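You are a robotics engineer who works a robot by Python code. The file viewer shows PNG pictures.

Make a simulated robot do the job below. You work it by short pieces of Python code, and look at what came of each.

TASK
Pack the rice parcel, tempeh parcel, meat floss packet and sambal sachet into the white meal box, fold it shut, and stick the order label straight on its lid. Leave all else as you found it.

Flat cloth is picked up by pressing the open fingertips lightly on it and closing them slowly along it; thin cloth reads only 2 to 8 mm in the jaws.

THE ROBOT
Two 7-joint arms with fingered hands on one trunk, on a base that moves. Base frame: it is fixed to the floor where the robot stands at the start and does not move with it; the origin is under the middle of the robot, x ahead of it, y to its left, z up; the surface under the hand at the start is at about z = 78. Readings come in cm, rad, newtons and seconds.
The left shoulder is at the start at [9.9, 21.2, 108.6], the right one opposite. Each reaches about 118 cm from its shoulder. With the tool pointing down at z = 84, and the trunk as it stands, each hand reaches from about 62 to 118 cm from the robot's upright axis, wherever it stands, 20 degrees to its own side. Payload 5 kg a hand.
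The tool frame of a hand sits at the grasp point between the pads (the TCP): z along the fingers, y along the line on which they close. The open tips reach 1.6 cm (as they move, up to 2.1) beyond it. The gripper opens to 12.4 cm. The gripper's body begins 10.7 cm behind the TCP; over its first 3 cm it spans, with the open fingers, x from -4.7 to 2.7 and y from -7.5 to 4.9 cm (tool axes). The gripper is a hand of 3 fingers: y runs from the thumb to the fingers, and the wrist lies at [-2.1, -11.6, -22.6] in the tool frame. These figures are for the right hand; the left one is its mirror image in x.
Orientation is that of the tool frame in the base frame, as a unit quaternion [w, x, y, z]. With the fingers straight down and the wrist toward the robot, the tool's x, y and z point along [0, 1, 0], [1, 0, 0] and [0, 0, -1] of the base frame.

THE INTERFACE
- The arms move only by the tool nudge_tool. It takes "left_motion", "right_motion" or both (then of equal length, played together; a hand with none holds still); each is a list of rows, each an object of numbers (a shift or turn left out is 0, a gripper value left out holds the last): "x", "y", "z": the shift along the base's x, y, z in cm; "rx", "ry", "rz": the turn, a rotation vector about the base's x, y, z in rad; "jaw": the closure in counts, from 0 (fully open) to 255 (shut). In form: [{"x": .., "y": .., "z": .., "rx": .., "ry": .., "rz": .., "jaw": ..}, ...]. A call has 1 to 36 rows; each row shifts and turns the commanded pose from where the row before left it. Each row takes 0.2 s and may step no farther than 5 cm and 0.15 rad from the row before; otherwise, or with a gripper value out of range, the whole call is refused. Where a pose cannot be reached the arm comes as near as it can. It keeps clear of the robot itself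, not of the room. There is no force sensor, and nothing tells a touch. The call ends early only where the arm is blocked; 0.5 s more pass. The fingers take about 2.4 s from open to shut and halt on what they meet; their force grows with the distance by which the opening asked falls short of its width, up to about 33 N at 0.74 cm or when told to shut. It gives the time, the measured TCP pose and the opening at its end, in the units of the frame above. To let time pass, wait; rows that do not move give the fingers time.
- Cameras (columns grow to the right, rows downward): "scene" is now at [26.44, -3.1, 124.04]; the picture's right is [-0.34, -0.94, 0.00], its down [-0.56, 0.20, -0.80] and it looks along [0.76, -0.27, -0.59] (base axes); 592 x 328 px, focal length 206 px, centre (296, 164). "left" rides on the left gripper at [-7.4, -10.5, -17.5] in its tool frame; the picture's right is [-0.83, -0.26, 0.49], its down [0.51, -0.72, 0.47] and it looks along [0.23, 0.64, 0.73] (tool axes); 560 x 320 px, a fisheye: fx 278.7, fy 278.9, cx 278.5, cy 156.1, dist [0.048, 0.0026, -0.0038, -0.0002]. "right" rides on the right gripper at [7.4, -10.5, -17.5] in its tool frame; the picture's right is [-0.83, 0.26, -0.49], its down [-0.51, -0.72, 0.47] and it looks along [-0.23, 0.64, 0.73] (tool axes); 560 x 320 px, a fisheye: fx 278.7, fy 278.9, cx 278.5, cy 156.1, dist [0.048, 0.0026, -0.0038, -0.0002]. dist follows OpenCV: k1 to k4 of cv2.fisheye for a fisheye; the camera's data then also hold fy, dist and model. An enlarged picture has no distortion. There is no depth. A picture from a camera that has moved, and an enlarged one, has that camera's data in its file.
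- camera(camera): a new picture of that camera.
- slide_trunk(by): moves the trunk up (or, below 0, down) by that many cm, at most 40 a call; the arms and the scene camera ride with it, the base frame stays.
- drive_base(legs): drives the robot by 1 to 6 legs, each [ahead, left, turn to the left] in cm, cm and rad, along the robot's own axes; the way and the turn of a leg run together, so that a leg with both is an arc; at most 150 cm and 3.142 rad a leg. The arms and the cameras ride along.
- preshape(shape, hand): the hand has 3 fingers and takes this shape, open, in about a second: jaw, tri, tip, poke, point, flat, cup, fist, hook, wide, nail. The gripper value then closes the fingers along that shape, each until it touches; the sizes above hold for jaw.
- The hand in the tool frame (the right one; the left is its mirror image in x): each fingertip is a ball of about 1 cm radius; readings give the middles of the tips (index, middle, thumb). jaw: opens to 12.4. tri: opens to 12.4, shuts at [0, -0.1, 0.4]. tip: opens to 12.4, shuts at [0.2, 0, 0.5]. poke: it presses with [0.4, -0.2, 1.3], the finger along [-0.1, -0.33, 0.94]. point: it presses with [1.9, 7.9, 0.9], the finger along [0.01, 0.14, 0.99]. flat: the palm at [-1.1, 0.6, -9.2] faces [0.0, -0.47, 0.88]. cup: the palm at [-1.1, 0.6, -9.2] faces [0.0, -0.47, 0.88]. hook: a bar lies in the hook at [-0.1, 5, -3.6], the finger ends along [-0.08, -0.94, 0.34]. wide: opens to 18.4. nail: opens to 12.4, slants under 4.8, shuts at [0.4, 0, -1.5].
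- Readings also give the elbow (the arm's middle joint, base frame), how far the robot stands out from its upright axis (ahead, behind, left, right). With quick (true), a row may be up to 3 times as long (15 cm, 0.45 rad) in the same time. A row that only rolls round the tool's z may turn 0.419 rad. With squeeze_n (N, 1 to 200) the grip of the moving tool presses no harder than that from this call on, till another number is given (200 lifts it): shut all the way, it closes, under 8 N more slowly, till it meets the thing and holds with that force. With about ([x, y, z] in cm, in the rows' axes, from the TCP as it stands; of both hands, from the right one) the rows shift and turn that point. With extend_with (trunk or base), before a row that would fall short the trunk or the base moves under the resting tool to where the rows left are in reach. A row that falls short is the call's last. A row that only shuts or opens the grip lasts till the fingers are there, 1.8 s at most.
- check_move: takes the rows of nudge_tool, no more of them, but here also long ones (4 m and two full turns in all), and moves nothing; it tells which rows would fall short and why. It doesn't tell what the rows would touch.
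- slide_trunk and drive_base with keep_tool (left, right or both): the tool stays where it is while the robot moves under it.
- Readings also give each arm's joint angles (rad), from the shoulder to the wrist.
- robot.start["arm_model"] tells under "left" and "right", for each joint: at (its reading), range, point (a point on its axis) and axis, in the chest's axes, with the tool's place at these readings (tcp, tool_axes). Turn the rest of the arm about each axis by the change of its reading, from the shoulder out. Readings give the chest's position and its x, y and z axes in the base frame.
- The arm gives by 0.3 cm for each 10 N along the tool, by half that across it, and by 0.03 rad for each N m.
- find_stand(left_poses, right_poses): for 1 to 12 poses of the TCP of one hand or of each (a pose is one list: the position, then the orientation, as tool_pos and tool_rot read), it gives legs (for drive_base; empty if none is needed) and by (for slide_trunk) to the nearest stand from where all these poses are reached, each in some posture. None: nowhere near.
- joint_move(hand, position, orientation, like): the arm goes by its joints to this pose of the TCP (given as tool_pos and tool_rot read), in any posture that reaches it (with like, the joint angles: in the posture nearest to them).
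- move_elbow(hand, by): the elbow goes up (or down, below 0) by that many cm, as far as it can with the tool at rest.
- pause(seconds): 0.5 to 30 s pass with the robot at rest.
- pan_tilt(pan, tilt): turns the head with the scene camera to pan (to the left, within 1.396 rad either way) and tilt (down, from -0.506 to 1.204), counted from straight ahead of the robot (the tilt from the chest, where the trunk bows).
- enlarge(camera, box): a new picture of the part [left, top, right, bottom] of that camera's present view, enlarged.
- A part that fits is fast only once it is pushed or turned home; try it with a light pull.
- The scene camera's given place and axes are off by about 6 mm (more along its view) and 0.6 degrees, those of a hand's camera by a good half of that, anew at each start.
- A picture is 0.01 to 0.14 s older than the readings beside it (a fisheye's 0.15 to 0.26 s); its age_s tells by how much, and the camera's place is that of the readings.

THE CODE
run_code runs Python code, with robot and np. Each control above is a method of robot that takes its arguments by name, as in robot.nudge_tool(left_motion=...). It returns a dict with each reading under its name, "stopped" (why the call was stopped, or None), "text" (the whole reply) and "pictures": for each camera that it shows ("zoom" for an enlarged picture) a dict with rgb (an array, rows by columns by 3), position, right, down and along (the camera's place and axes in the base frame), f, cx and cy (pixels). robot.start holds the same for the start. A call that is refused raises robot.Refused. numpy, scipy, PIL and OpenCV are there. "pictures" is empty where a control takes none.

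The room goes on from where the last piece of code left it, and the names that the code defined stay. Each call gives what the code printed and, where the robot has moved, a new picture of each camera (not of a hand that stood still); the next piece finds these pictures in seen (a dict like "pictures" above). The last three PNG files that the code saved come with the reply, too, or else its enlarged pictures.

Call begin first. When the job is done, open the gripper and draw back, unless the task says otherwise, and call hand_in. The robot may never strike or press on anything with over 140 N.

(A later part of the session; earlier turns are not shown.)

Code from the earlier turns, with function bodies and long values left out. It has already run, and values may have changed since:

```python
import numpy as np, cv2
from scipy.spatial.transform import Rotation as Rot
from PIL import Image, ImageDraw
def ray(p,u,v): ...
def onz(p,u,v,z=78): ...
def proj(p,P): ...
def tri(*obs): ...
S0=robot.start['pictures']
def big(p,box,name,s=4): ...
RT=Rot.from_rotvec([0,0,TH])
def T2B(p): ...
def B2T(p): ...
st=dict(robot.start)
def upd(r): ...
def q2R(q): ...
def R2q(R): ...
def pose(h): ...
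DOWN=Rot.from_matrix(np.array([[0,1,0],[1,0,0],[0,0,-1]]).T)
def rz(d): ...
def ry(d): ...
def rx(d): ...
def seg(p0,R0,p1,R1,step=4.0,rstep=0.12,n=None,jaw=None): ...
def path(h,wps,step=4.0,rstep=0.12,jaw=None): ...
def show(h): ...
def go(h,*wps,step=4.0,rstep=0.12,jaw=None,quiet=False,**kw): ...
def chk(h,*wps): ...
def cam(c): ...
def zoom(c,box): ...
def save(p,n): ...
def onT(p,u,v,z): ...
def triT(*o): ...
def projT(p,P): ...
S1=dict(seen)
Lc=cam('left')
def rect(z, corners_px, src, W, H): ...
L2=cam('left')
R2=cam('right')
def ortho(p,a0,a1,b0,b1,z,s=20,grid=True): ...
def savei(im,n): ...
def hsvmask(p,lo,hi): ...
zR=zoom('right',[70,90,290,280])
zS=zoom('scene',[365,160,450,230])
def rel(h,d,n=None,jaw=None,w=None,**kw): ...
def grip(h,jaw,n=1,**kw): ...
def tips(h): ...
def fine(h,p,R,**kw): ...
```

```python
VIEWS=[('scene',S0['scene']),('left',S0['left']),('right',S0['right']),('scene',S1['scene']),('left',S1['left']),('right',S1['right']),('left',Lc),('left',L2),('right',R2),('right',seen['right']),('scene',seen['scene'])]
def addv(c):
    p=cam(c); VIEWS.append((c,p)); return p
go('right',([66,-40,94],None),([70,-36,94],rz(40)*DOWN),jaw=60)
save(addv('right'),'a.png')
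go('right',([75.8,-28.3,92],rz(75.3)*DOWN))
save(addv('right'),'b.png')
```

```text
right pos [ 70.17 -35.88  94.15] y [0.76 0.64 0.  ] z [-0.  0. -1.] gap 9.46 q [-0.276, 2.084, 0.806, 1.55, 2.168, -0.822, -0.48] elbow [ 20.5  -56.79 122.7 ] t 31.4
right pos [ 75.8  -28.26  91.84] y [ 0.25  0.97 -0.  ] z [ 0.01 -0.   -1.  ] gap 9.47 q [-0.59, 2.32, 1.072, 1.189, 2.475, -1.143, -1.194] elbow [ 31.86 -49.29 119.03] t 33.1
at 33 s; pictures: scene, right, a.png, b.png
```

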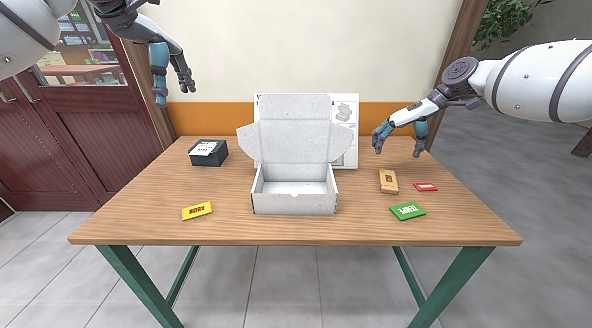

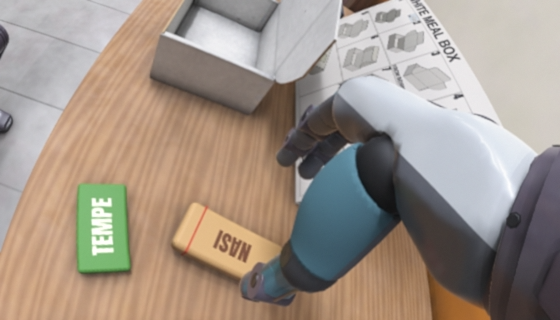

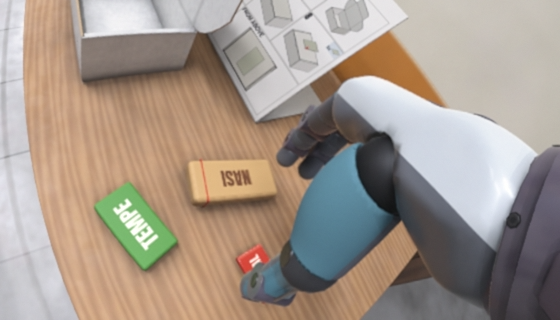

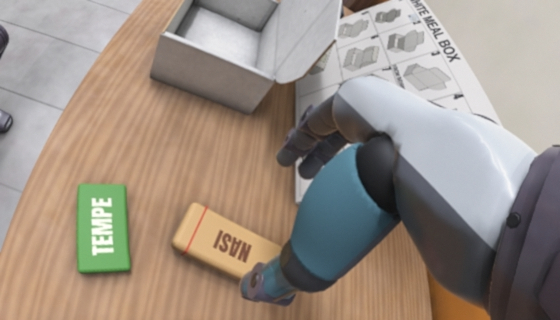

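```python
from scipy.optimize import least_squares
def patch(p,X,U,V,hu,hv,s=12):
    uu,vv=np.meshgrid(np.arange(-int(hu*s),int(hu*s)+1)/s,np.arange(-int(hv*s),int(hv*s)+1)/s)
    P=np.array(X)+uu.reshape(-1,1)*np.array(U)+vv.reshape(-1,1)*np.array(V)
    Pb=T2B(P); dep=(Pb-p['position'])@np.array(p['along'])
    uv=proj(p,Pb).reshape(uu.shape+(2,)).astype(np.float32)
    g=cv2.cvtColor(p['rgb'],cv2.COLOR_RGB2GRAY)
    ok=dep.min()>0 and uv[...,0].min()>=0 and uv[...,1].min()>=0 and uv[...,0].max()<g.shape[1] and uv[...,1].max()<g.shape[0]
    return cv2.remap(g,uv[...,0],uv[...,1],cv2.INTER_CUBIC),ok
def match(ref,p,X,U,V,hu,hv,m=1.6,s=12,thr=0.72):
    t,ok=patch(ref,X,U,V,hu,hv,s); 
    _,ok2=patch(p,X,U,V,hu,hv,s)
    if not(ok and ok2): return None
    im,_=patch(p,X,U,V,hu+m,hv+m,s)
    t=cv2.GaussianBlur(t,(0,0),1.5); im=cv2.GaussianBlur(im,(0,0),1.0)
    r=cv2.matchTemplate(im,t,cv2.TM_CCOEFF_NORMED); _,mx,_,(x,y)=cv2.minMaxLoc(r)
    if mx<thr or x in(0,r.shape[1]-1) or y in(0,r.shape[0]-1): return None
    dx=0.5*(r[y,x-1]-r[y,x+1])/(r[y,x-1]-2*r[y,x]+r[y,x+1]); dy=0.5*(r[y-1,x]-r[y+1,x])/(r[y-1,x]-2*r[y,x]+r[y+1,x])
    Y=np.array(X)+((x+dx)-(r.shape[1]-1)/2)/s*np.array(U)+((y+dy)-(r.shape[0]-1)/2)/s*np.array(V)
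    return projT(p,Y)[0],mx
ex,ey,ez=np.eye(3)
print('card',[triT((Lc,*a),(S1['left'],*b)) for a,b in (((281,160),(226,92)),)], triT((Lc,365,275),(L2,396,165)))
print(triT((VIEWS[11][1],255,122),(R2,160,79),(S0['right'],163,150)))
print('label',triT((L2,291,194),(VIEWS[4][1],291,194)),onT(L2,291,194,84), onT(seen['scene'],197,210,79.3))
for i,(c,p) in enumerate(VIEWS): print(i,c,B2T(p['position']))
```

```text
card [(array([100.2 ,  21.61, 105.46]), [0.08, 0.08])] (array([86.39, 22.02, 77.75]), [0.13, 0.13])
(array([ 85.44, -19.82,  79.15]), [0.48, 0.31, 0.19])
label (array([ 432.88,  204.4 , -448.12]), [9.0, 9.0]) [88.95 42.86 84.  ] [62.2  35.85 79.3 ]
0 scene [ 26.13   5.11 124.04]
1 left [ 58.08  10.76 124.63]
2 right [ 65.83 -32.46 118.18]
3 scene [ 15.49   4.79 124.8 ]
4 left [ 49.59   5.13 136.47]
5 right [ 41.45 -45.86 126.23]
6 left [ 75.41  12.74 134.83]
7 left [ 59.33  28.5  128.97]
8 right [ 55.45 -32.42 113.17]
9 right [ 51.49 -33.98  99.62]
10 scene [ 15.52   4.78 124.84]
11 right [ 57.31 -37.11 111.83]
12 right [ 65.99 -36.5  109.51]
at 33 s; pictures: none, as the robot has not moved
```

```python
C0=np.array([100.2,21.7,105.5]); CU=np.array([-0.01,-1,0]); CV=np.array([86.4,22.0,78.4])-C0; CH=np.linalg.norm(CV); CV/=CH; CW=41.6
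LM={}
LM['nasi']=(8,np.array([75.8,-28.3,81.7]),ex,ey,2.8,1.8)
LM['tempe']=(8,np.array([62.2,-29.2,79.8]),ex,ey,2.2,3.3)
LM['sambal']=(8,np.array([73.9,-40.6,79.6]),ex,ey,2.3,3.4)
for i,(x,y) in enumerate([(200,70),(500,70),(800,70),(200,330),(600,330),(980,330),(1380,330),(200,660),(600,660),(980,660),(1380,660),(420,1000),(1180,1040),(950,870),(930,450)]):
    LM['c%d'%i]=(6,C0+CU*x/1600*CW+CV*y/1200*CH,CU,CV,3.5,1.8 if y in(70,870,450) else 3.5)
def collect():
    obs=[]
    for n,(ri,X,U,V,hu,hv) in LM.items():
        o=[]
        for i,(c,p) in enumerate(VIEWS):
            m=match(VIEWS[ri][1],p,X,U,V,hu,hv,m=2.0,thr=0.8)
            if m is not None: o.append((n,i,m[0]))
        print(n,[i for _,i,_ in o],end='; ')
        if len(o)>=2: obs+=o
    return obs
CAL={c:np.zeros(6) for c in('scene','left','right')}
def corr(c,p,x=None):
    x=CAL[c] if x is None else x
    M=np.stack([p['right'],p['down'],p['along']],1); M=Rot.from_matrix(M).as_matrix()
    M2=M@Rot.from_rotvec(x[:3]).as_matrix()
    return dict(p,position=np.array(p['position'])+M@x[3:],right=M2[:,0],down=M2[:,1],along=M2[:,2])
def BA(obs):
    names=sorted({n for n,_,_ in obs}); cs=['scene','left','right']; nv=len(VIEWS)
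    x0=np.concatenate([np.zeros(18),np.zeros(6*nv)]+[LM[n][1] for n in names])
    def f(x,rep=False):
        V=[corr(c,p,x[6*cs.index(c):6*cs.index(c)+6]+x[18+6*i:24+6*i]) for i,(c,p) in enumerate(VIEWS)]
        P=x[18+6*nv:].reshape(-1,3); r=[]
        for n,i,uv in obs: r+=list((projT(V[i],P[names.index(n)])[0]-uv)/0.4)
        if rep: print('rms px',np.sqrt(np.mean(np.square(r)))*0.4,'max',np.abs(r).max()*.4)
        for k,c in enumerate(cs):
            s=1 if c=='scene' else 0.6
            r+=list(x[6*k:6*k+3]/(0.008*s))+list(x[6*k+3:6*k+6]/(0.5*s))
        for i in range(nv): r+=list(x[18+6*i:21+6*i]/0.0015)+list(x[21+6*i:24+6*i]/0.08)
        return np.array(r)
    s=least_squares(f,x0,loss='soft_l1',x_scale='jac',max_nfev=40); f(s.x,True)
    for k,c in enumerate(cs): CAL[c]=s.x[6*k:6*k+6]; print(c,np.degrees(CAL[c][:3]),CAL[c][3:])
    return dict(zip(names,s.x[18+6*nv:].reshape(-1,3)))
obs=collect(); print()
PT=BA(obs)
for n in('nasi','tempe','sambal'): print(n,PT[n])
```

```text
nasi [0, 2, 3, 4, 5, 8, 9, 10, 11, 12]; tempe [0, 3, 4, 5, 8, 9, 10, 11, 12]; sambal [0, 3, 4, 5, 8, 10]; c0 [4, 6]; c1 [4, 6, 12]; c2 [4, 6, 12]; c3 [1, 6, 7]; c4 [4, 6, 12]; c5 [4, 6, 12]; c6 [0, 3, 4, 6, 10]; c7 [6, 7, 12]; c8 [6, 12]; c9 [6]; c10 [2, 4, 6, 11]; c11 [6]; c12 [2, 5, 6, 11]; c13 [2, 6, 11]; c14 [6, 7, 12]; 
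rms px 0.18760659308046332 max 0.9571246280482342
scene [-0.74 -0.04 -0.07] [0.16 0.08 0.4 ]
left [-0.09  0.08 -0.18] [-0.16  0.01 -0.1 ]
right [ 0.04  0.19 -0.05] [0.12 0.27 0.  ]
nasi [ 76.53 -28.55  80.28]
tempe [ 62.2  -29.63  78.93]
sambal [ 74.3  -41.32  78.6 ]
at 33 s; pictures: none, as the robot has not moved
```

```python
def cv(i): return corr(*VIEWS[i])
savei(np.vstack([np.hstack([ortho(cv(i),68,85,-35,-21,80.3,s=16) for i in (8,9,11,12,2,10)]),np.hstack([ortho(cv(i),55,69,-36,-22,78.9,s=16) for i in (8,9,11,12,5,10)])]),'c.png')
for n in('nasi','tempe','sambal'):
    o=[(cv(i),*uv) for m,i,uv in obs if m==n and i>2 and VIEWS[i][0]=='right']
    print(n,triT(*o))
```

```text
nasi (array([ 76.55, -28.54,  80.3 ]), [0.03, 0.09, 0.2, 0.17, 0.07])
tempe (array([ 62.22, -29.62,  78.92]), [0.04, 0.17, 0.16, 0.18, 0.05])
sambal (array([ 74.64, -41.32,  78.09]), [0.01, 0.01])
at 33 s; pictures: c.png
```

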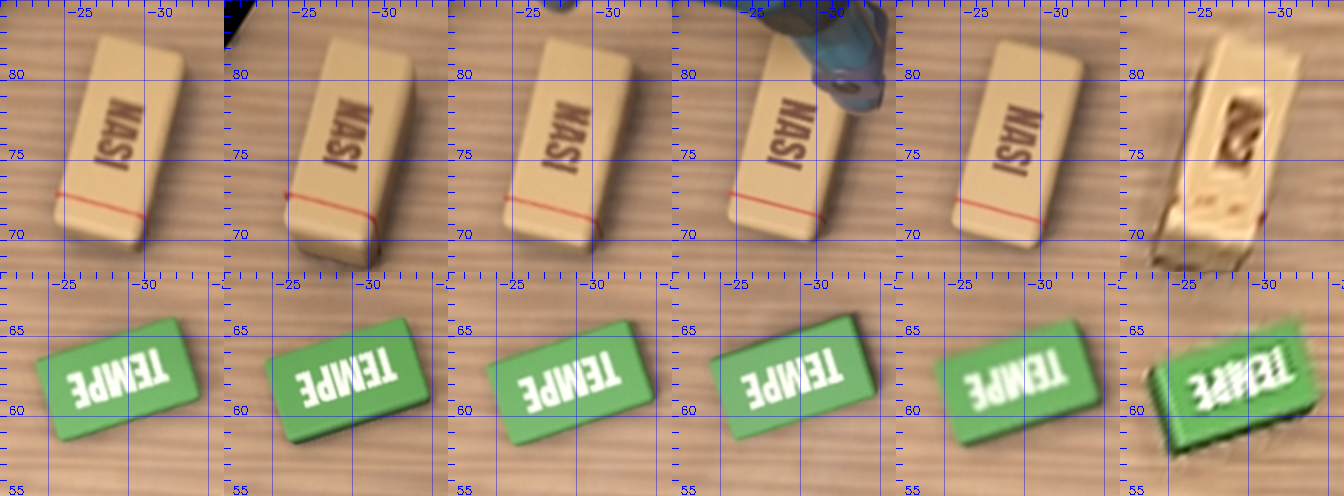

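```python
savei(np.vstack([np.hstack([ortho(cv(i),57,81,-10,21,z,s=16) for i in (1,4,7)]) for z in (86.3,)]+[np.hstack([ortho(cv(i),57,81,-10,21,z,s=16) for i in (11,12,10)]) for z in (86.3,)]),'c.png')
zb=corr('scene',zoom('scene',[225,85,365,225])); save(zb,'a.png')
```

```text
at 33 s; pictures: c.png, a.png
```

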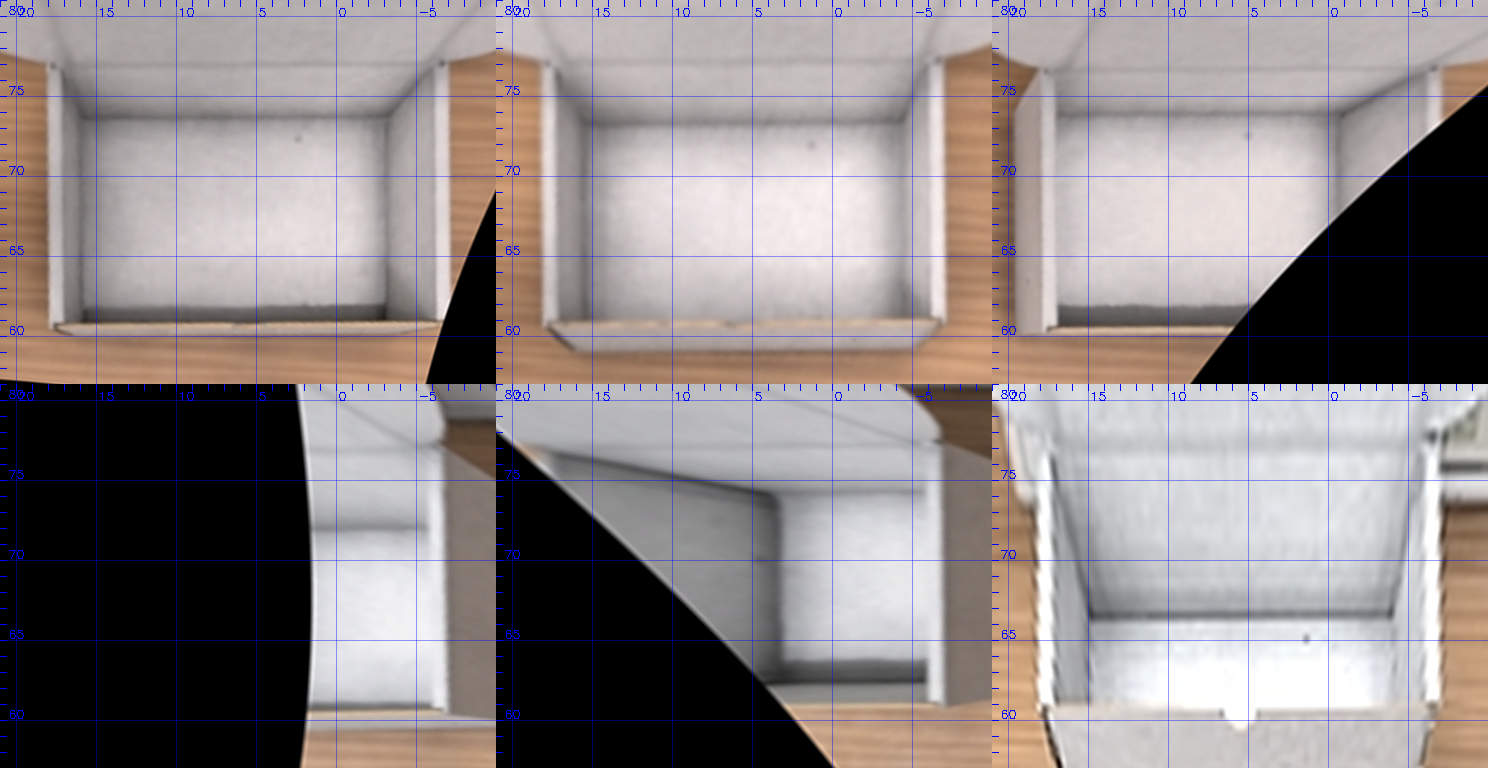

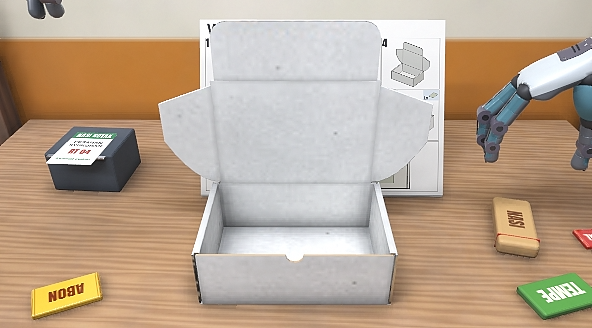

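```python
Rn=rz(75.3)*DOWN; R90=rz(90)*DOWN
chk('right',([76.4,-28.4,79.6],Rn),([76.4,-28.4,93],Rn),([68,-20,93],R90),([68,8.5,93],R90),([69.7,8.5,80],R90))
AM=robot.start['arm_model']
def fk(h,q,chest=None):
    m=AM[h]; P=np.array(m['point'],float); A=np.array(m['axis'],float); R=Rot.identity(); t=np.zeros(3); pts=[]
    for i in range(7):
        pts.append(R.apply(P[i])+t)
        Ri=Rot.from_rotvec(A[i]/np.linalg.norm(A[i])*(q[i]-m['at'][i]))
        t=R.apply(P[i]-Ri.apply(P[i]))+t; R=R*Ri
    cp=np.array(st['chest position']); cR=Rot.from_matrix(np.array(st['chest axes']).T)
    if chest is not None: cp,cR=chest
    tcp=cp+cR.apply(R.apply(np.array(m['tcp'],float))+t); Rt=cR*R*Rot.from_matrix(np.array(m['tool_axes']).T)
    return B2T(tcp),RT.inv()*Rt,B2T(cp+cR.apply(np.array(pts)))
a,b,c=fk('right',st['right_joint angles']);print(a,pose('right')[0],(b*pose('right')[1].inv()).magnitude(),c)
def iks(h,p,R,n=25,seed=0,chest=None):
    rg=np.array(AM[h]['range']); rs=np.random.RandomState(seed); out=[]
    for k in range(n):
        q0=rs.uniform(rg[:,0],rg[:,1])*0.9+0.1*rg.mean(1)
        def f(q):
            a,b,_=fk(h,q,chest); return np.concatenate([a-p,(b*R.inv()).as_rotvec()*30])
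        s=least_squares(f,q0,bounds=(rg[:,0],rg[:,1]),max_nfev=40)
        if s.cost<0.02: out.append((np.min(np.minimum(s.x-rg[:,0],rg[:,1]-s.x)),s.x,fk(h,s.x,chest)[2][3]))
    out.sort(key=lambda o:-o[0]); return out
for o in iks('right',np.array([69.7,8.5,80]),R90): print(round(o[0],2),o[1],o[2])
```

```text
right hand would fall short: row 4, 5 (row 4: joint 2 at its end (1 is at the shoulder); short by 3.6 cm and 0.0 rad; another posture of the arm reaches the last pose; with extend_with the robot looks for a place from which the rows are in reach)
right fingertips at the last pose, as now bent (base frame): [[69.9, -7.4, 79.7], [72.1, -8.2, 79.8], [67.2, -18.7, 79.9]]
[ 75.9  -27.99  91.98] [ 75.8  -28.26  91.84] 0.0017991056452318986 [[ -1.71  -8.05 108.7 ]
 [ -1.67 -16.42 108.7 ]
 [  7.58 -26.88 112.06]
 [ 31.88 -49.12 119.04]
 [ 46.43 -48.29 118.36]
 [ 74.94 -39.66 114.58]
 [ 75.79 -36.48 110.17]]
0.86 [ 2.11  0.5  -1.55  1.4   1.93 -1.04 -0.79] [ 42.03 -35.8  104.63]
0.86 [ 1.98  0.48 -1.36  1.4   1.79 -1.15 -0.75] [ 41.55 -35.31  99.92]
0.84 [ 1.97  0.48 -1.33  1.4   1.76 -1.17 -0.75] [ 41.47 -35.17  99.23]
0.65 [ 1.78  0.41 -1.02  1.4   1.54 -1.36 -0.73] [ 40.37 -32.45  92.05]
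0.6 [ 1.92  0.47 -1.26  1.4  -1.43  1.21  2.4 ] [ 41.25 -34.79  97.63]
0.59 [ 1.83  0.44 -1.11  1.41 -1.53  1.3   2.42] [ 40.65 -33.72  94.14]
0.46 [ 1.63  0.3  -0.74  1.41  1.33 -1.55 -0.75] [ 38.97 -27.88  85.92]
0.42 [ 1.61  0.27 -0.69  1.4   1.29 -1.59 -0.77] [ 38.72 -26.64  84.91]
0.02 [ 1.44 -0.13 -0.11  1.4   0.69 -1.99 -1.03] [35.08 -9.47 78.65]
0.02 [ 1.44 -0.14 -0.11  1.4   0.69 -1.99 -1.03] [35.07 -9.38 78.65]
at 33 s; pictures: scene
```

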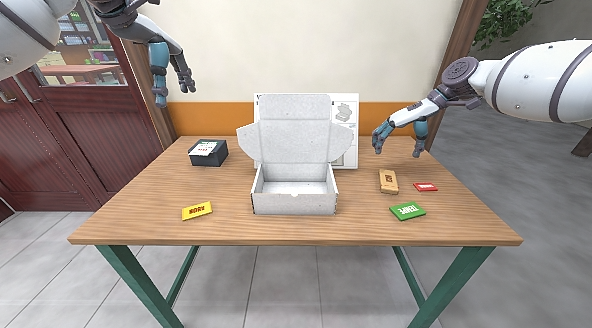

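```python
go('right',([66,-45,105],rz(55)*DOWN))
sol=iks('right',np.array([66,-45,105]),rz(55)*DOWN,n=30)
for o in sol: print(round(o[0],2),o[1],o[2])
def jm(h,p,R,like=None):
    kw={} if like is None else dict(like=[float(x) for x in like])
    r=upd(robot.joint_move(hand=h,position=[float(x) for x in T2B(p)],orientation=R2q(RT*R),**kw)); show(h); return r
```

```text
right pos [ 65.95 -44.88 105.2 ] y [ 0.57  0.82 -0.  ] z [-0. -0. -1.] gap 9.47 q [-0.241, 2.007, 0.976, 1.342, 2.309, -1.248, -0.866] elbow [ 17.57 -58.89 121.48] t 34.9
0.47 [ 2.13  1.15 -1.04  1.34 -1.27  1.54  2.44] [ 20.98 -58.65 108.95]
0.47 [-0.03  2.1   0.61  1.34 -0.62  1.15  2.15] [ 16.79 -56.57 127.26]
0.37 [-0.06  2.08  0.66  1.34  2.49 -1.16 -0.97] [ 16.83 -56.94 126.38]
0.3 [ 1.87  1.04 -0.59  1.34 -1.48  1.71  2.47] [ 24.15 -56.39 103.09]
0.29 [-0.01  2.12  0.55  1.34  2.57 -1.13 -1.02] [ 16.81 -56.04 128.35]
0.26 [ 0.11  2.31  0.19  1.34 -0.22  1.05  1.91] [ 17.67 -51.34 135.22]
0.25 [-0.9   1.97  1.94  1.34  1.93 -1.49 -0.72] [ 20.23 -58.99 110.79]
0.24 [ 2.73 -0.06  1.9   1.35  1.55  1.77  1.05] [ 40.37 -16.68 131.67]
0.24 [ 1.82  0.99 -0.47  1.34  1.59 -1.77 -0.66] [ 25.4  -55.26 101.32]
0.15 [ 0.13  2.41  0.03  1.34 -0.01  1.04  1.77] [ 18.79 -48.07 138.3 ]
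0.15 [ 0.13  2.41  0.03  1.34 -0.01  1.04  1.77] [ 18.82 -48.   138.36]
0.12 [ 0.13  2.45 -0.01  1.34  0.05  1.04  1.73] [ 19.26 -46.91 139.18]
0.11 [ 1.75  0.88 -0.26  1.34  1.45 -1.89 -0.67] [ 28.06 -52.5   98.22]
0.06 [ 2.56 -0.09  1.67  1.35  1.76  1.95  1.06] [ 43.23 -15.18 125.33]
0.05 [ 2.55 -0.09  1.65  1.34 -1.37 -1.96 -2.07] [ 43.4  -15.17 124.87]
0.01 [ 0.1   2.27  0.25  1.34  2.85 -1.06 -1.19] [ 17.39 -52.4  133.97]
0.01 [ 2.51 -0.1   1.59  1.34  1.83  2.    1.08] [ 43.96 -15.09 123.2 ]
0.01 [2.96 0.08 2.27 1.34 1.2  1.48 1.11] [ 34.29 -22.59 139.75]
0.0 [ 0.11  2.57 -0.17  1.34 -2.86 -1.06 -1.56] [ 21.11 -42.82 141.58]
0.0 [ 0.11  2.57 -0.16  1.34 -2.86 -1.06 -1.56] [ 21.14 -42.82 141.55]
at 35 s; pictures: scene, right
```

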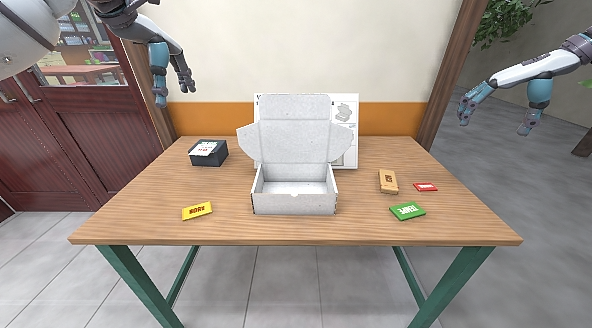

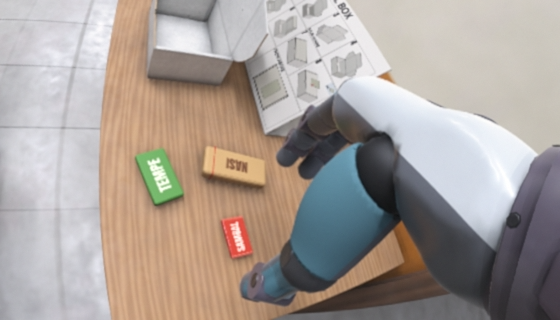

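```python
addv('right')
try:
    r=jm('right',np.array([66,-45,105]),rz(55)*DOWN,like=[2.13,1.15,-1.04,1.34,1.87,-1.54,-0.70])
except robot.Refused as e: print(e)
chk('right',([76.4,-28.4,92],Rn),([76.4,-28.4,79.6],Rn),([76.4,-28.4,93],Rn),([68,-20,93],R90),([68,8.5,93],R90),([69.7,8.5,80],R90))
```

```text
right pos [ 66.03 -45.   105.06] y [ 0.57  0.82 -0.  ] z [-0.  0. -1.] gap 9.47 q [2.063, 1.127, -0.934, 1.342, 1.831, -1.573, -0.691] elbow [ 21.67 -58.22 107.62] t 43.1
every row is in reach
right fingertips at the last pose, as now bent (base frame): [[69.9, -7.5, 79.4], [72.2, -8.2, 79.5], [67.3, -18.7, 79.6]]
at 43 s; pictures: scene
```

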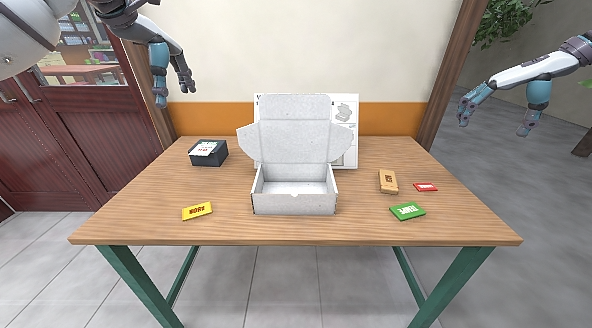

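```python
go('right',([76.2,-28.4,90],Rn),jaw=90)
fine('right',np.array([76.2,-28.4,83]),Rn)
fine('right',np.array([76.2,-28.4,79.7]),Rn,step=1.5)
print(tips('right'))
```

```text
right pos [ 76.25 -28.43  89.94] y [0.25 0.97 0.  ] z [ 0.  0. -1.] gap 8.02 q [1.963, 0.81, -1.042, 1.166, 1.82, -1.471, -0.988] elbow [ 33.33 -48.87 102.22] t 45.1
right pos [ 76.17 -28.35  83.03] y [0.26 0.97 0.  ] z [-0.  0. -1.] gap 8.02 q [1.869, 0.808, -1.028, 1.166, 1.796, -1.41, -1.035] elbow [ 32.17 -48.84  98.88] t 46.6
right pos [ 76.2  -28.64  79.72] y [ 0.26  0.97 -0.01] z [-0.   -0.01 -1.  ] gap 8.02 q [1.845, 0.808, -1.054, 1.161, 1.798, -1.37, -1.061] elbow [ 32.02 -48.73  97.8 ] t 48.2
[[ 76.74 -23.59  79.21]
 [ 78.95 -24.22  79.28]
 [ 74.88 -33.58  79.37]]
at 48 s; pictures: scene, right
```

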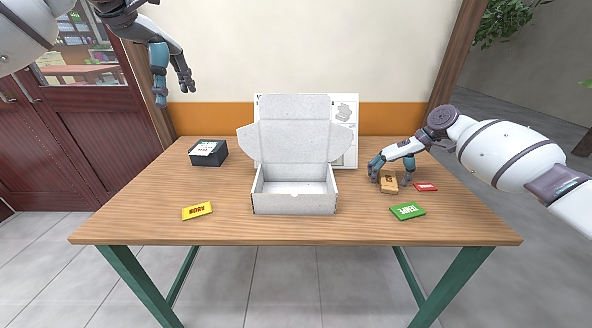

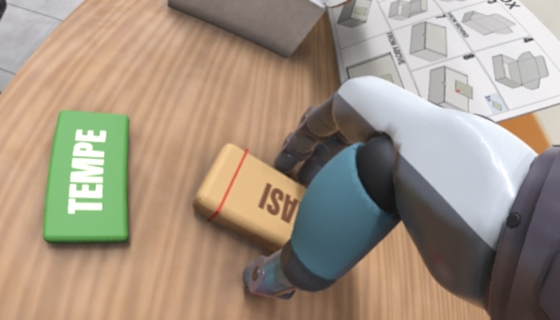

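```python
addv('right')
grip('right',255,squeeze_n=10)
grip('right',255,n=2)
rel('right',[0,0,3],n=3)
go('right',([76,-28.4,93],Rn),step=2.5)
```

```text
right gap 5.25 tips [[0.82, 3.66, 0.46], [-1.43, 3.66, 0.53], [0.07, -3.79, 0.39]]
right gap 5.22 tips [[0.82, 3.66, 0.46], [-1.47, 3.64, 0.55], [0.07, -3.79, 0.39]]
right pos [ 76.05 -28.29  93.13] y [0.25 0.97 0.  ] z [-0.  0. -1.] gap 5.19 q [2.002, 0.805, -1.03, 1.166, 1.822, -1.511, -0.96] elbow [ 33.24 -48.65 103.43] t 53.2
at 53 s; pictures: scene, right
```

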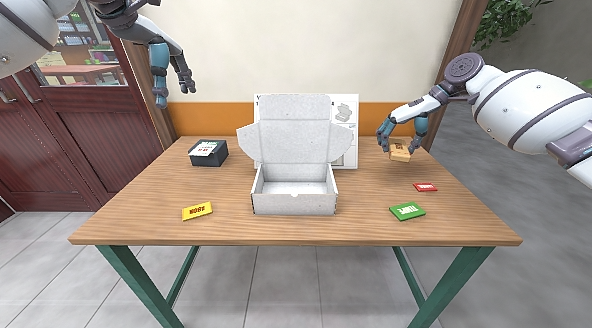

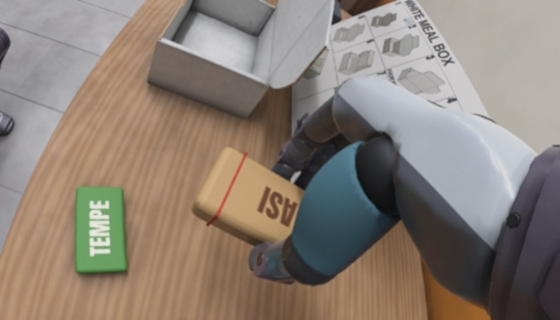

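```python
zl=corr('left',zoom('left',[380,0,560,220])); save(zl,'a.png')
zb=corr('scene',zoom('scene',[230,85,360,185])); save(zb,'b.png')
zr=corr('right',zoom('right',[140,0,350,130])); save(zr,'c.png')
```

```text
at 53 s; pictures: a.png, b.png, c.png
```

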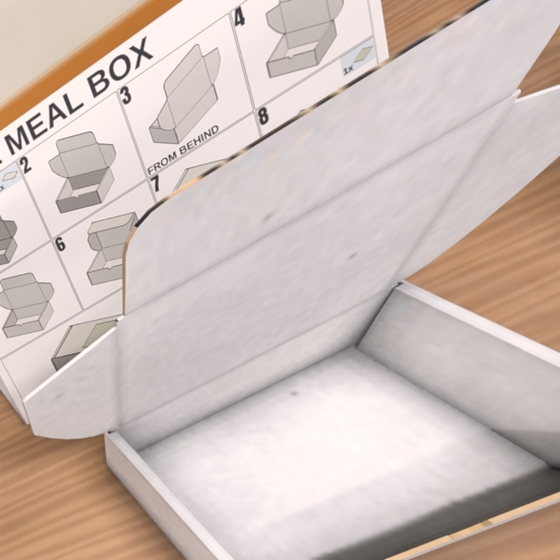

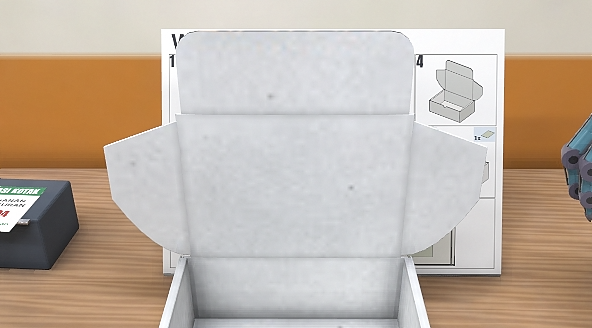

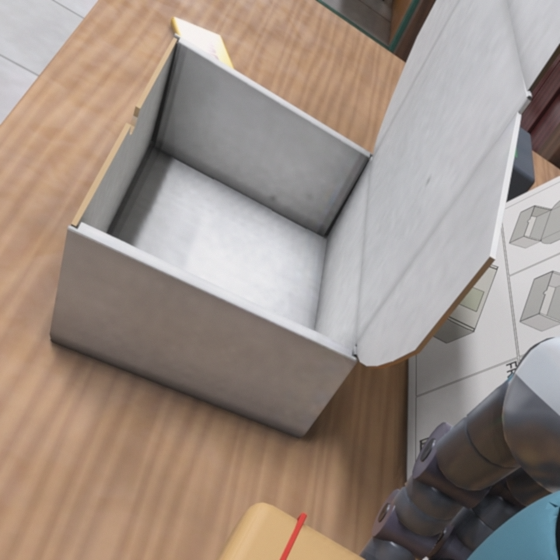

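```python
G={}
for n,o in dict(lidTL=[(zl,123,316),(zb,176,114)],lidTR=[(zl,519,91),(zb,414,115),(zr,529,95)],wLtip=[(zl,26,398),(zb,104,146)],wL2=[(zl,35,435),(zb,112,199)],wLroot=[(zl,117,320),(zb,175,121)],wRtip=[(zb,487,147),(zr,493,261)],wR2=[(zb,480,199),(zr,414,354)],wRroot=[(zb,415,121),(zr,520,113),(zl,520,98)],spot=[(zl,267,216),(zb,270,96)],spot2=[(zl,352,256),(zb,351,187),(zr,429,181)],hL=[(zl,110,431),(zb,183,256),(zr,371,156)],hR=[(zl,402,283),(zb,409,256),(zr,356,354)],flapTL=[(zl,165,199),(zb,198,31)]).items():
    G[n]=triT(*o); print(n,*G[n])
print('FR top',onT(zr,71,227,86.3),'FR bottom',onT(zr,51,340,77.8),'BR bottom',onT(zr,303,436,77.8))
```

```text
lidTL [ 76.75  16.55 102.44] [0.21, 0.21]
lidTR [ 77.15  -5.69 102.29] [0.07, 0.18, 0.22]
wLtip [76.84 23.88 99.1 ] [0.19, 0.19]
wL2 [76.75 24.07 93.3 ] [0.03, 0.03]
wLroot [ 77.15  16.72 101.66] [0.3, 0.3]
wRtip [ 77.37 -13.18  98.92] [0.1, 0.1]
wR2 [ 77.2  -13.28  93.26] [0.04, 0.04]
wRroot [ 77.15  -5.94 101.68] [0.15, 0.19, 0.07]
spot [ 76.97   7.8  104.02] [0.04, 0.04]
spot2 [77.09 -0.08 94.65] [0.09, 0.08, 0.16]
hL [77.02 17.56 86.39] [0.07, 0.06, 0.12]
hR [77.12 -6.62 86.45] [0.12, 0.07, 0.17]
flapTL [ 77.01  14.06 109.88] [0.02, 0.02]
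FR top [60.85 -6.71 86.3 ] FR bottom [60.84 -6.68 77.8 ] BR bottom [77.63 -6.41 77.8 ]
at 53 s; pictures: none, as the robot has not moved
```

```python
Rp=ry(-5)*R90
go('right',([67,-24,94],Rp),([67,8.0,94],Rp),([69.4,8.0,90],Rp),step=3)
```

```text
right pos [69.62  8.17 90.28] y [ 0.01  1.   -0.  ] z [ 0.09 -0.   -1.  ] gap 5.21 q [1.986, 0.482, -1.143, 1.487, 1.66, -1.302, -0.654] elbow [ 41.56 -35.38 100.76] t 57.0
at 57 s; pictures: scene, right
```

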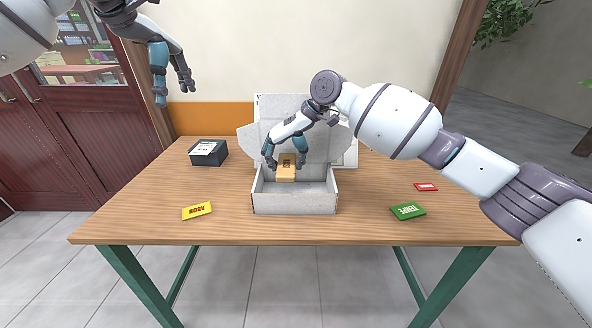

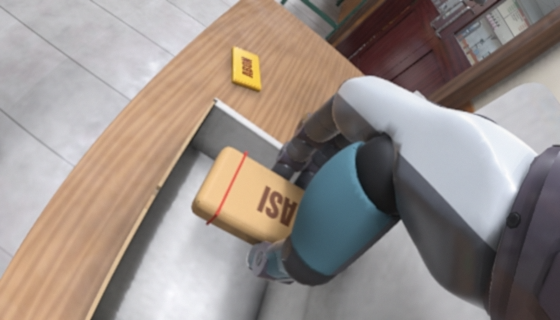

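```python
go('right',([69.5,8.0,83],Rp),step=2)
go('right',([69.6,8.0,80.3],Rp),step=1)
grip('right',120); 
save(cam('right'),'a.png')
go('right',([69,8.0,93],Rp),step=2.5)
```

```text
right pos [69.2   7.83 82.91] y [-0.  1.  0.] z [ 0.09  0.   -1.  ] gap 5.18 q [1.894, 0.496, -1.168, 1.494, 1.614, -1.234, -0.707] elbow [ 40.44 -36.01  96.85] t 58.3
right pos [69.49  7.95 80.33] y [-0.  1. -0.] z [ 0.09 -0.   -1.  ] gap 5.14 q [1.874, 0.49, -1.189, 1.475, 1.607, -1.204, -0.73] elbow [ 40.16 -36.04  95.5 ] t 59.5
right gap 6.62 tips [[0.9, 4.37, 0.53], [-1.51, 4.12, 0.46], [-0.03, -4.39, 0.45]]
right pos [69.03  8.09 92.93] y [-0.  1.  0.] z [ 0.09  0.   -1.  ] gap 6.61 q [2.019, 0.483, -1.136, 1.489, 1.684, -1.325, -0.646] elbow [ 41.98 -35.58 102.14] t 62.5
at 63 s; pictures: scene, right, a.png
```

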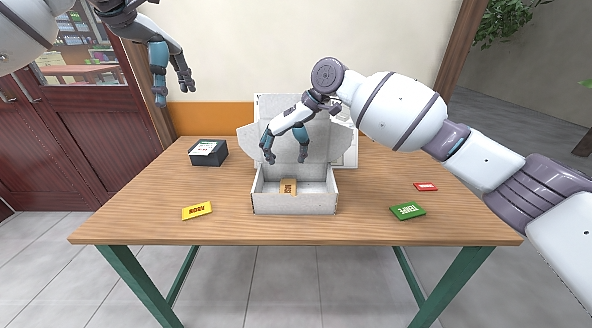

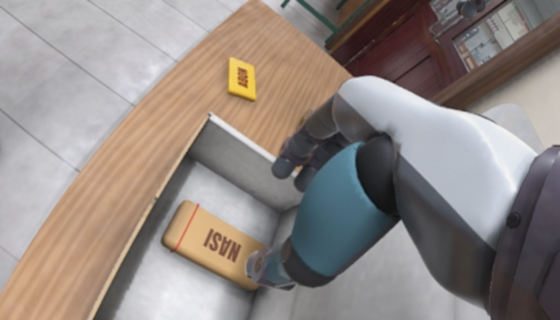

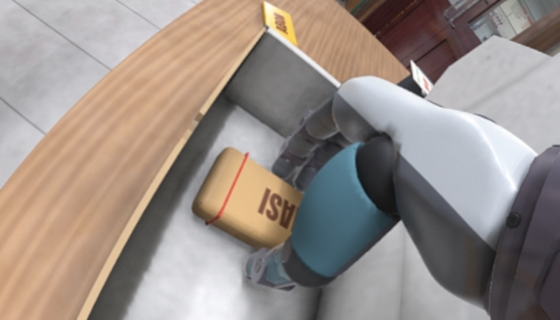

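```python
Rt=rz(17.4)*DOWN
go('right',([65,-12,95],R90),([62.3,-29.4,90],Rt),jaw=105)
addv('right')
fine('right',np.array([62.3,-29.4,82]),Rt)
fine('right',np.array([62.3,-29.4,80.0]),Rt,step=1)
for i in range(4):
    rel('right',[0,0,-0.3],n=1); print(pose('right')[0],tips('right')[:,2],st['right_fingertips'])
```

```text
right pos [ 62.47 -29.15  89.96] y [ 0.95  0.3  -0.  ] z [-0.  0. -1.] gap 7.39 q [1.861, 1.229, -1.079, 1.969, 1.272, -1.176, 0.436] elbow [ 17.05 -60.41 104.02] t 66.3
right pos [ 62.06 -29.32  82.06] y [ 0.96  0.29 -0.  ] z [-0.  0. -1.] gap 7.39 q [1.773, 1.246, -1.148, 1.976, 1.176, -1.047, 0.471] elbow [ 15.6  -60.61 102.34] t 67.8
right pos [ 62.39 -29.33  80.07] y [ 0.95  0.3  -0.  ] z [-0. -0. -1.] gap 7.39 q [1.745, 1.239, -1.155, 1.965, 1.157, -1.018, 0.464] elbow [ 15.98 -60.57 101.34] t 69.3
[ 62.34 -29.35  79.72] [79.24 79.22 79.3 ] [[0.9, 4.59, 0.47], [-1.52, 4.56, 0.49], [-0.02, -4.64, 0.43]]
[ 62.39 -29.23  79.54] [79.03 79.05 79.1 ] [[0.88, 4.48, 0.52], [-1.52, 4.56, 0.49], [-0.02, -4.64, 0.43]]
[ 62.49 -29.17  79.53] [78.95 79.06 79.13] [[0.95, 4.59, 0.6], [-1.52, 4.56, 0.49], [0.0, -4.71, 0.38]]
[ 62.51 -29.17  79.57] [78.97 79.08 79.19] [[0.95, 4.59, 0.6], [-1.52, 4.56, 0.49], [0.0, -4.69, 0.38]]
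at 71 s; pictures: scene, right
```

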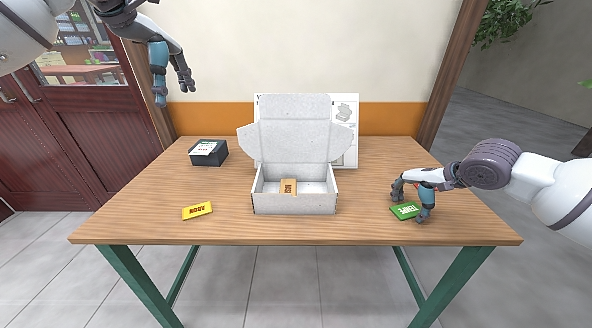

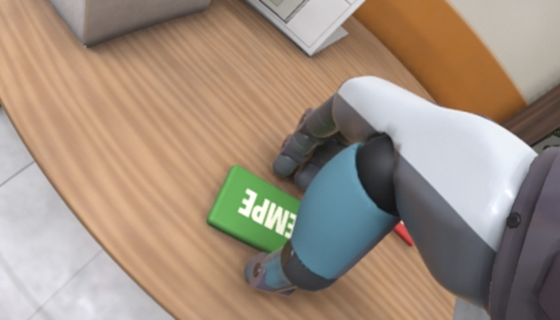

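```python
rel('right',[0,0,0.6],n=1); show('right')
grip('right',255,squeeze_n=7)
grip('right',255,n=3)
show('right')
save(cam('right'),'a.png')
rel('right',[0,0,4],n=5); show('right')
save(zoom('scene',[370,170,460,235]),'b.png')
```

```text
right pos [ 62.53 -29.28  79.53] y [0.95 0.31 0.  ] z [ 0.  0. -1.] gap 7.41 q [1.733, 1.236, -1.154, 1.963, 1.147, -1.007, 0.466] elbow [ 16.01 -60.43 101.48] t 72.2
right gap 6.25 tips [[0.9, 3.95, 0.49], [-1.57, 3.82, 0.55], [-0.03, -4.38, 0.36]]
right gap 4.84 tips [[0.72, 3.21, 0.52], [-1.6, 3.24, 0.48], [-0.02, -3.92, 0.39]]
right pos [ 62.54 -29.32  79.55] y [ 0.95  0.3  -0.  ] z [-0.  0. -1.] gap 4.84 q [1.735, 1.236, -1.152, 1.962, 1.148, -1.009, 0.466] elbow [ 15.99 -60.52 101.53] t 74.1
right pos [ 62.39 -29.26  83.35] y [0.95 0.3  0.  ] z [ 0.  0. -1.] gap 4.79 q [1.772, 1.236, -1.115, 1.97, 1.196, -1.075, 0.452] elbow [ 16.03 -60.47 101.97] t 75.6
at 76 s; pictures: scene, right, a.png, b.png
```

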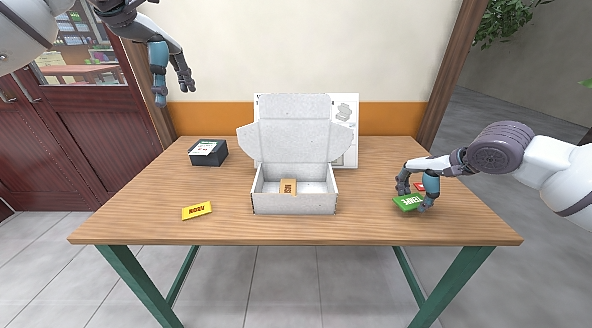

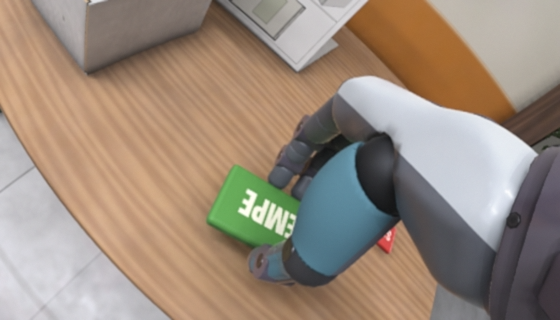

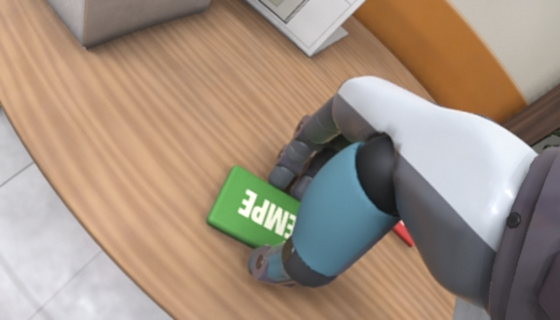

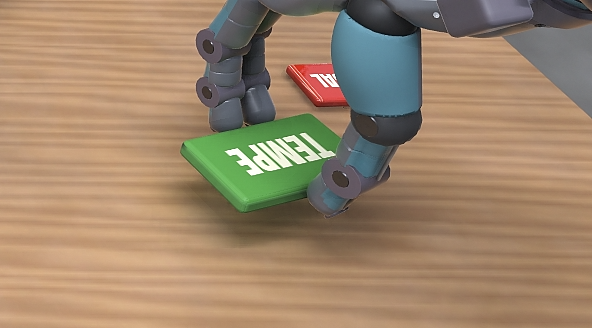

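```python
Rp2=rx(-4)*ry(-3)*R90
go('right',([63,-28,93],None),([66,-14,93],Rp2),([69,0.7,93],Rp2),step=3,rstep=0.1)
go('right',([69,0.7,85],Rp2),step=2)
save(zoom('scene',[240,120,360,225]),'b.png')
```

```text
right pos [68.86  0.7  92.97] y [ 0.    1.   -0.07] z [ 0.05 -0.07 -1.  ] gap 4.79 q [2.023, 0.56, -1.124, 1.492, 1.705, -1.428, -0.684] elbow [ 40.   -39.1  102.65] t 80.8
right pos [69.16  0.55 85.2 ] y [-0.    1.   -0.06] z [ 0.05 -0.06 -1.  ] gap 4.79 q [1.937, 0.579, -1.164, 1.499, 1.676, -1.337, -0.745] elbow [ 39.01 -39.73  98.87] t 82.0
at 82 s; pictures: scene, right, b.png
```

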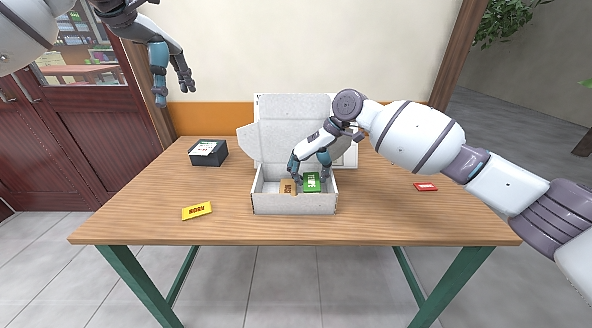

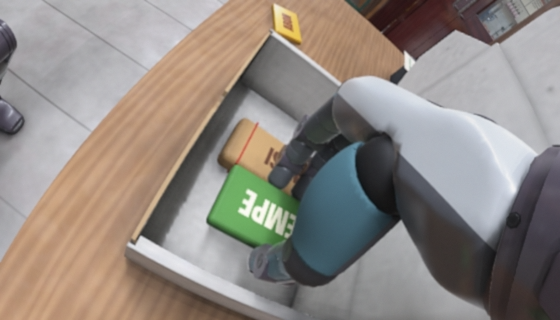

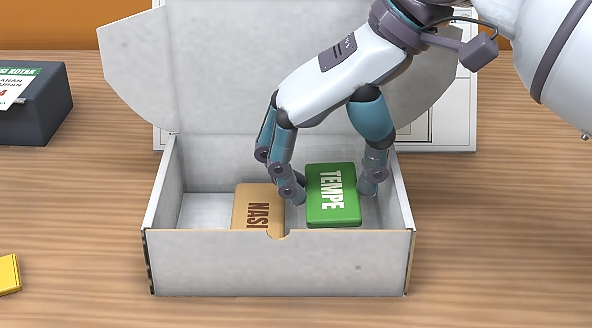

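```python
go('right',([69.2,0.5,80.4],Rp2),step=1)
grip('right',135,squeeze_n=20)
save(zoom('scene',[240,120,360,225]),'b.png')
go('right',([68.8,0.6,93],Rp2),step=2.5)
savei(ortho(corr('right',cam('right')),57,81,-10,21,79.5,s=20),'c.png')
```

```text
right pos [69.18  0.54 81.22] y [ 0.01  1.   -0.05] z [ 0.07 -0.05 -1.  ] gap 4.89 q [1.874, 0.586, -1.161, 1.504, 1.637, -1.283, -0.766] elbow [ 38.1  -40.01  96.76] t 83.5
right gap 5.79 tips [[0.89, 3.74, 0.52], [-1.61, 3.26, 0.3], [0.11, -4.37, 0.46]]
right pos [69.02  0.66 92.17] y [-0.    1.   -0.09] z [ 0.04 -0.09 -1.  ] gap 5.94 q [2.019, 0.552, -1.134, 1.478, 1.705, -1.436, -0.693] elbow [ 40.03 -38.43 102.58] t 86.6
at 87 s; pictures: scene, right, b.png, c.png
```

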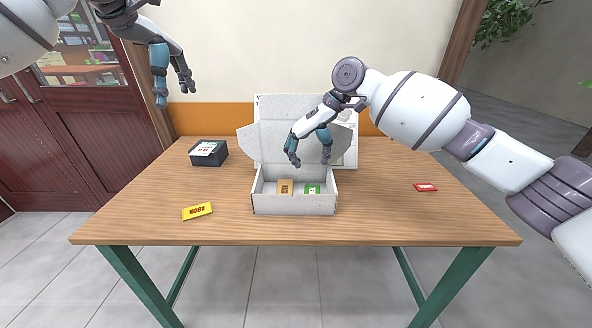

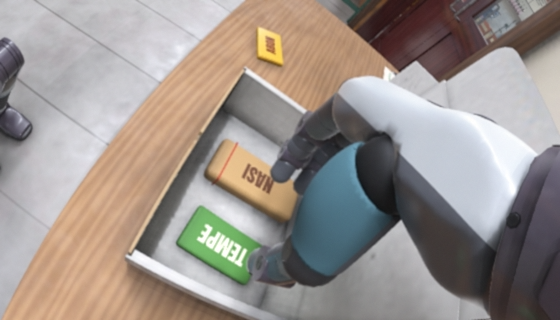

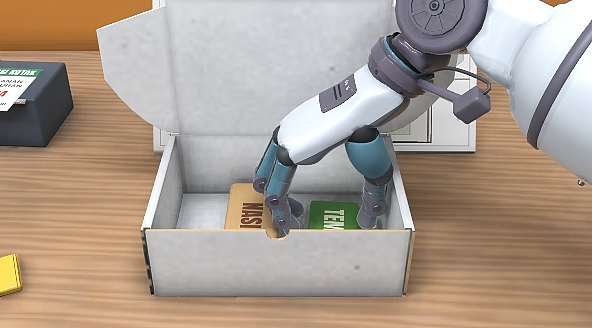

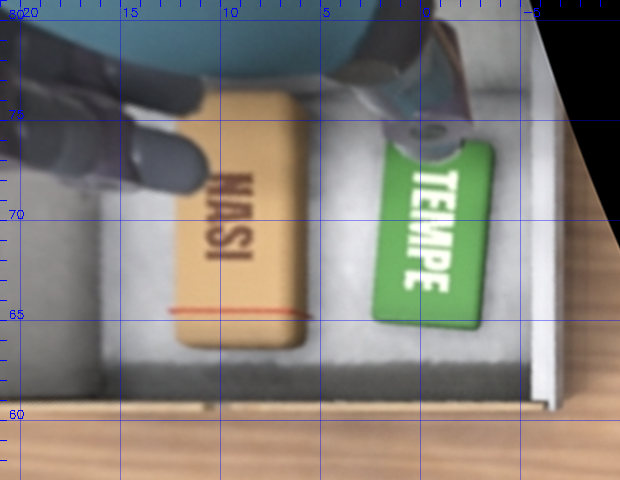

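```python
go('right',([65,-12,95],R90),([70,-44,92],DOWN))
addv('right')
go('left',([64,44,92],DOWN),jaw=105)
pl=corr('left',addv('left'))
zb=corr('scene',zoom('scene',[170,190,230,230]))
savei(np.hstack([ortho(p,55,70,28,44,78.7,s=25) for p in (pl,zb,cv(7))]),'c.png')
```

```text
right pos [ 70.14 -44.07  92.14] y [ 1.    0.   -0.01] z [-0.01  0.01 -1.  ] gap 5.9 q [1.901, 1.215, -1.058, 1.651, 1.237, -1.218, 0.419] elbow [ 17.6  -60.36 104.8 ] t 90.7
left pos [63.84 43.93 92.08] y [ 1. -0.  0.] z [ 0. -0. -1.] gap 7.09 q [2.059, 1.251, -1.276, 1.932, 1.178, -1.227, 0.705] elbow [ 15.76  70.32 107.44] t 92.4
at 92 s; pictures: scene, right, left, c.png
```

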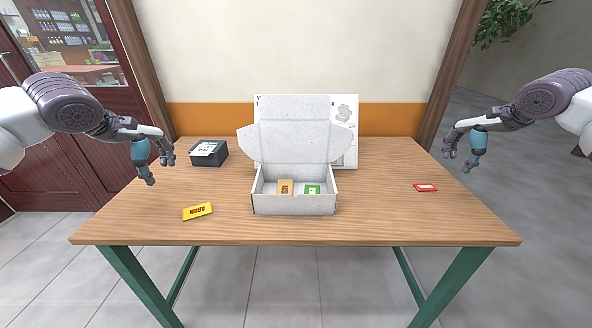

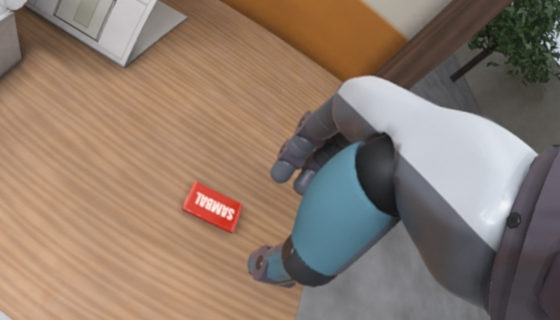

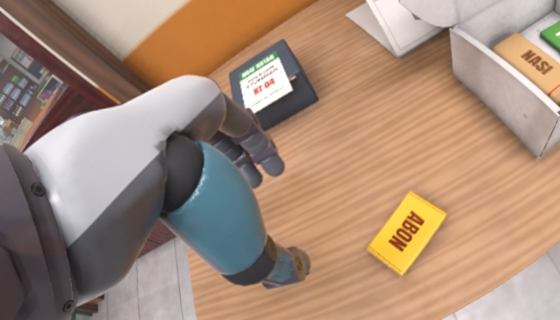

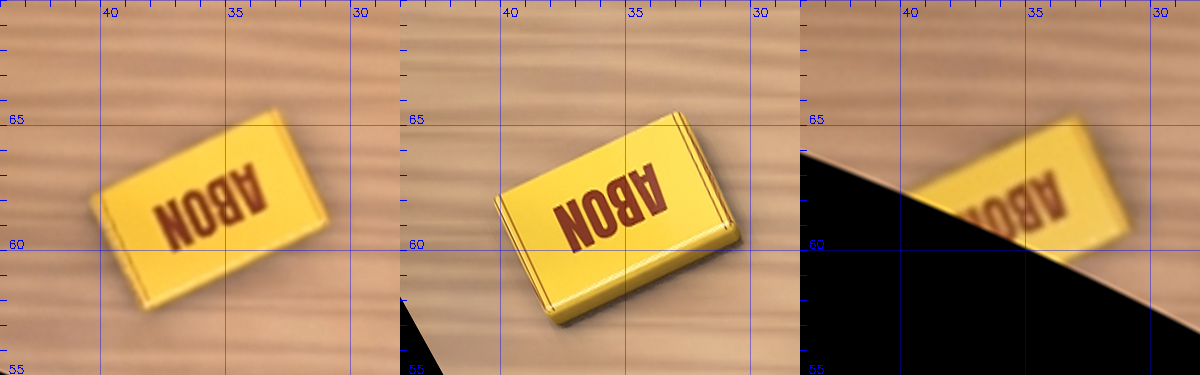

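```python
Ra=rz(25.5)*DOWN; RL90=rz(-90)*DOWN; Rpl=ry(-4)*RL90
chk('left',([61.6,35.6,85],Ra),([61.6,35.6,79.5],Ra),([61.6,35.6,93],Ra),([65,28,94],rz(-40)*DOWN),([66,22,94],RL90),([69,8.8,94],Rpl),([69,8.8,82],Rpl))
go('left',([61.6,35.6,86],Ra),jaw=100)
addv('left')
fine('left',np.array([61.6,35.6,80.2]),Ra,step=1.5)
for i in range(4):
    rel('left',[0,0,-0.3],n=1); print(pose('left')[0],tips('left')[:,2],st['left_fingertips'])
```

```text
every row is in reach
left fingertips at the last pose, as now bent (base frame): [[66.4, -16.7, 81.4], [68.6, -17.4, 81.5], [69.9, -8.3, 81.5]]
left pos [61.74 35.63 85.86] y [0.9  0.43 0.  ] z [-0.  0. -1.] gap 7.55 q [2.002, 1.089, -1.347, 2.079, 0.876, -1.55, 1.396] elbow [ 22.59  66.65 104.75] t 93.9
left pos [61.6  35.41 80.33] y [ 0.9   0.43 -0.  ] z [-0.   -0.01 -1.  ] gap 7.55 q [1.909, 1.089, -1.367, 2.073, 0.796, -1.485, 1.433] elbow [ 22.28  66.64 102.76] t 95.6
[61.67 35.57 80.06] [79.57 79.49 79.69] [[-0.76, 4.77, 0.48], [1.51, 4.71, 0.55], [0.05, -4.78, 0.39]]
[61.79 35.46 79.56] [79.07 78.99 79.19] [[-0.76, 4.77, 0.48], [1.51, 4.71, 0.55], [0.05, -4.78, 0.39]]
[61.79 35.46 79.51] [79.03 78.95 79.13] [[-0.76, 4.77, 0.48], [1.51, 4.71, 0.55], [0.05, -4.78, 0.39]]
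[61.73 35.42 79.58] [79.12 79.19 79.19] [[-0.75, 4.83, 0.46], [1.51, 4.7, 0.38], [0.05, -4.78, 0.39]]
at 98 s; pictures: scene, left
```

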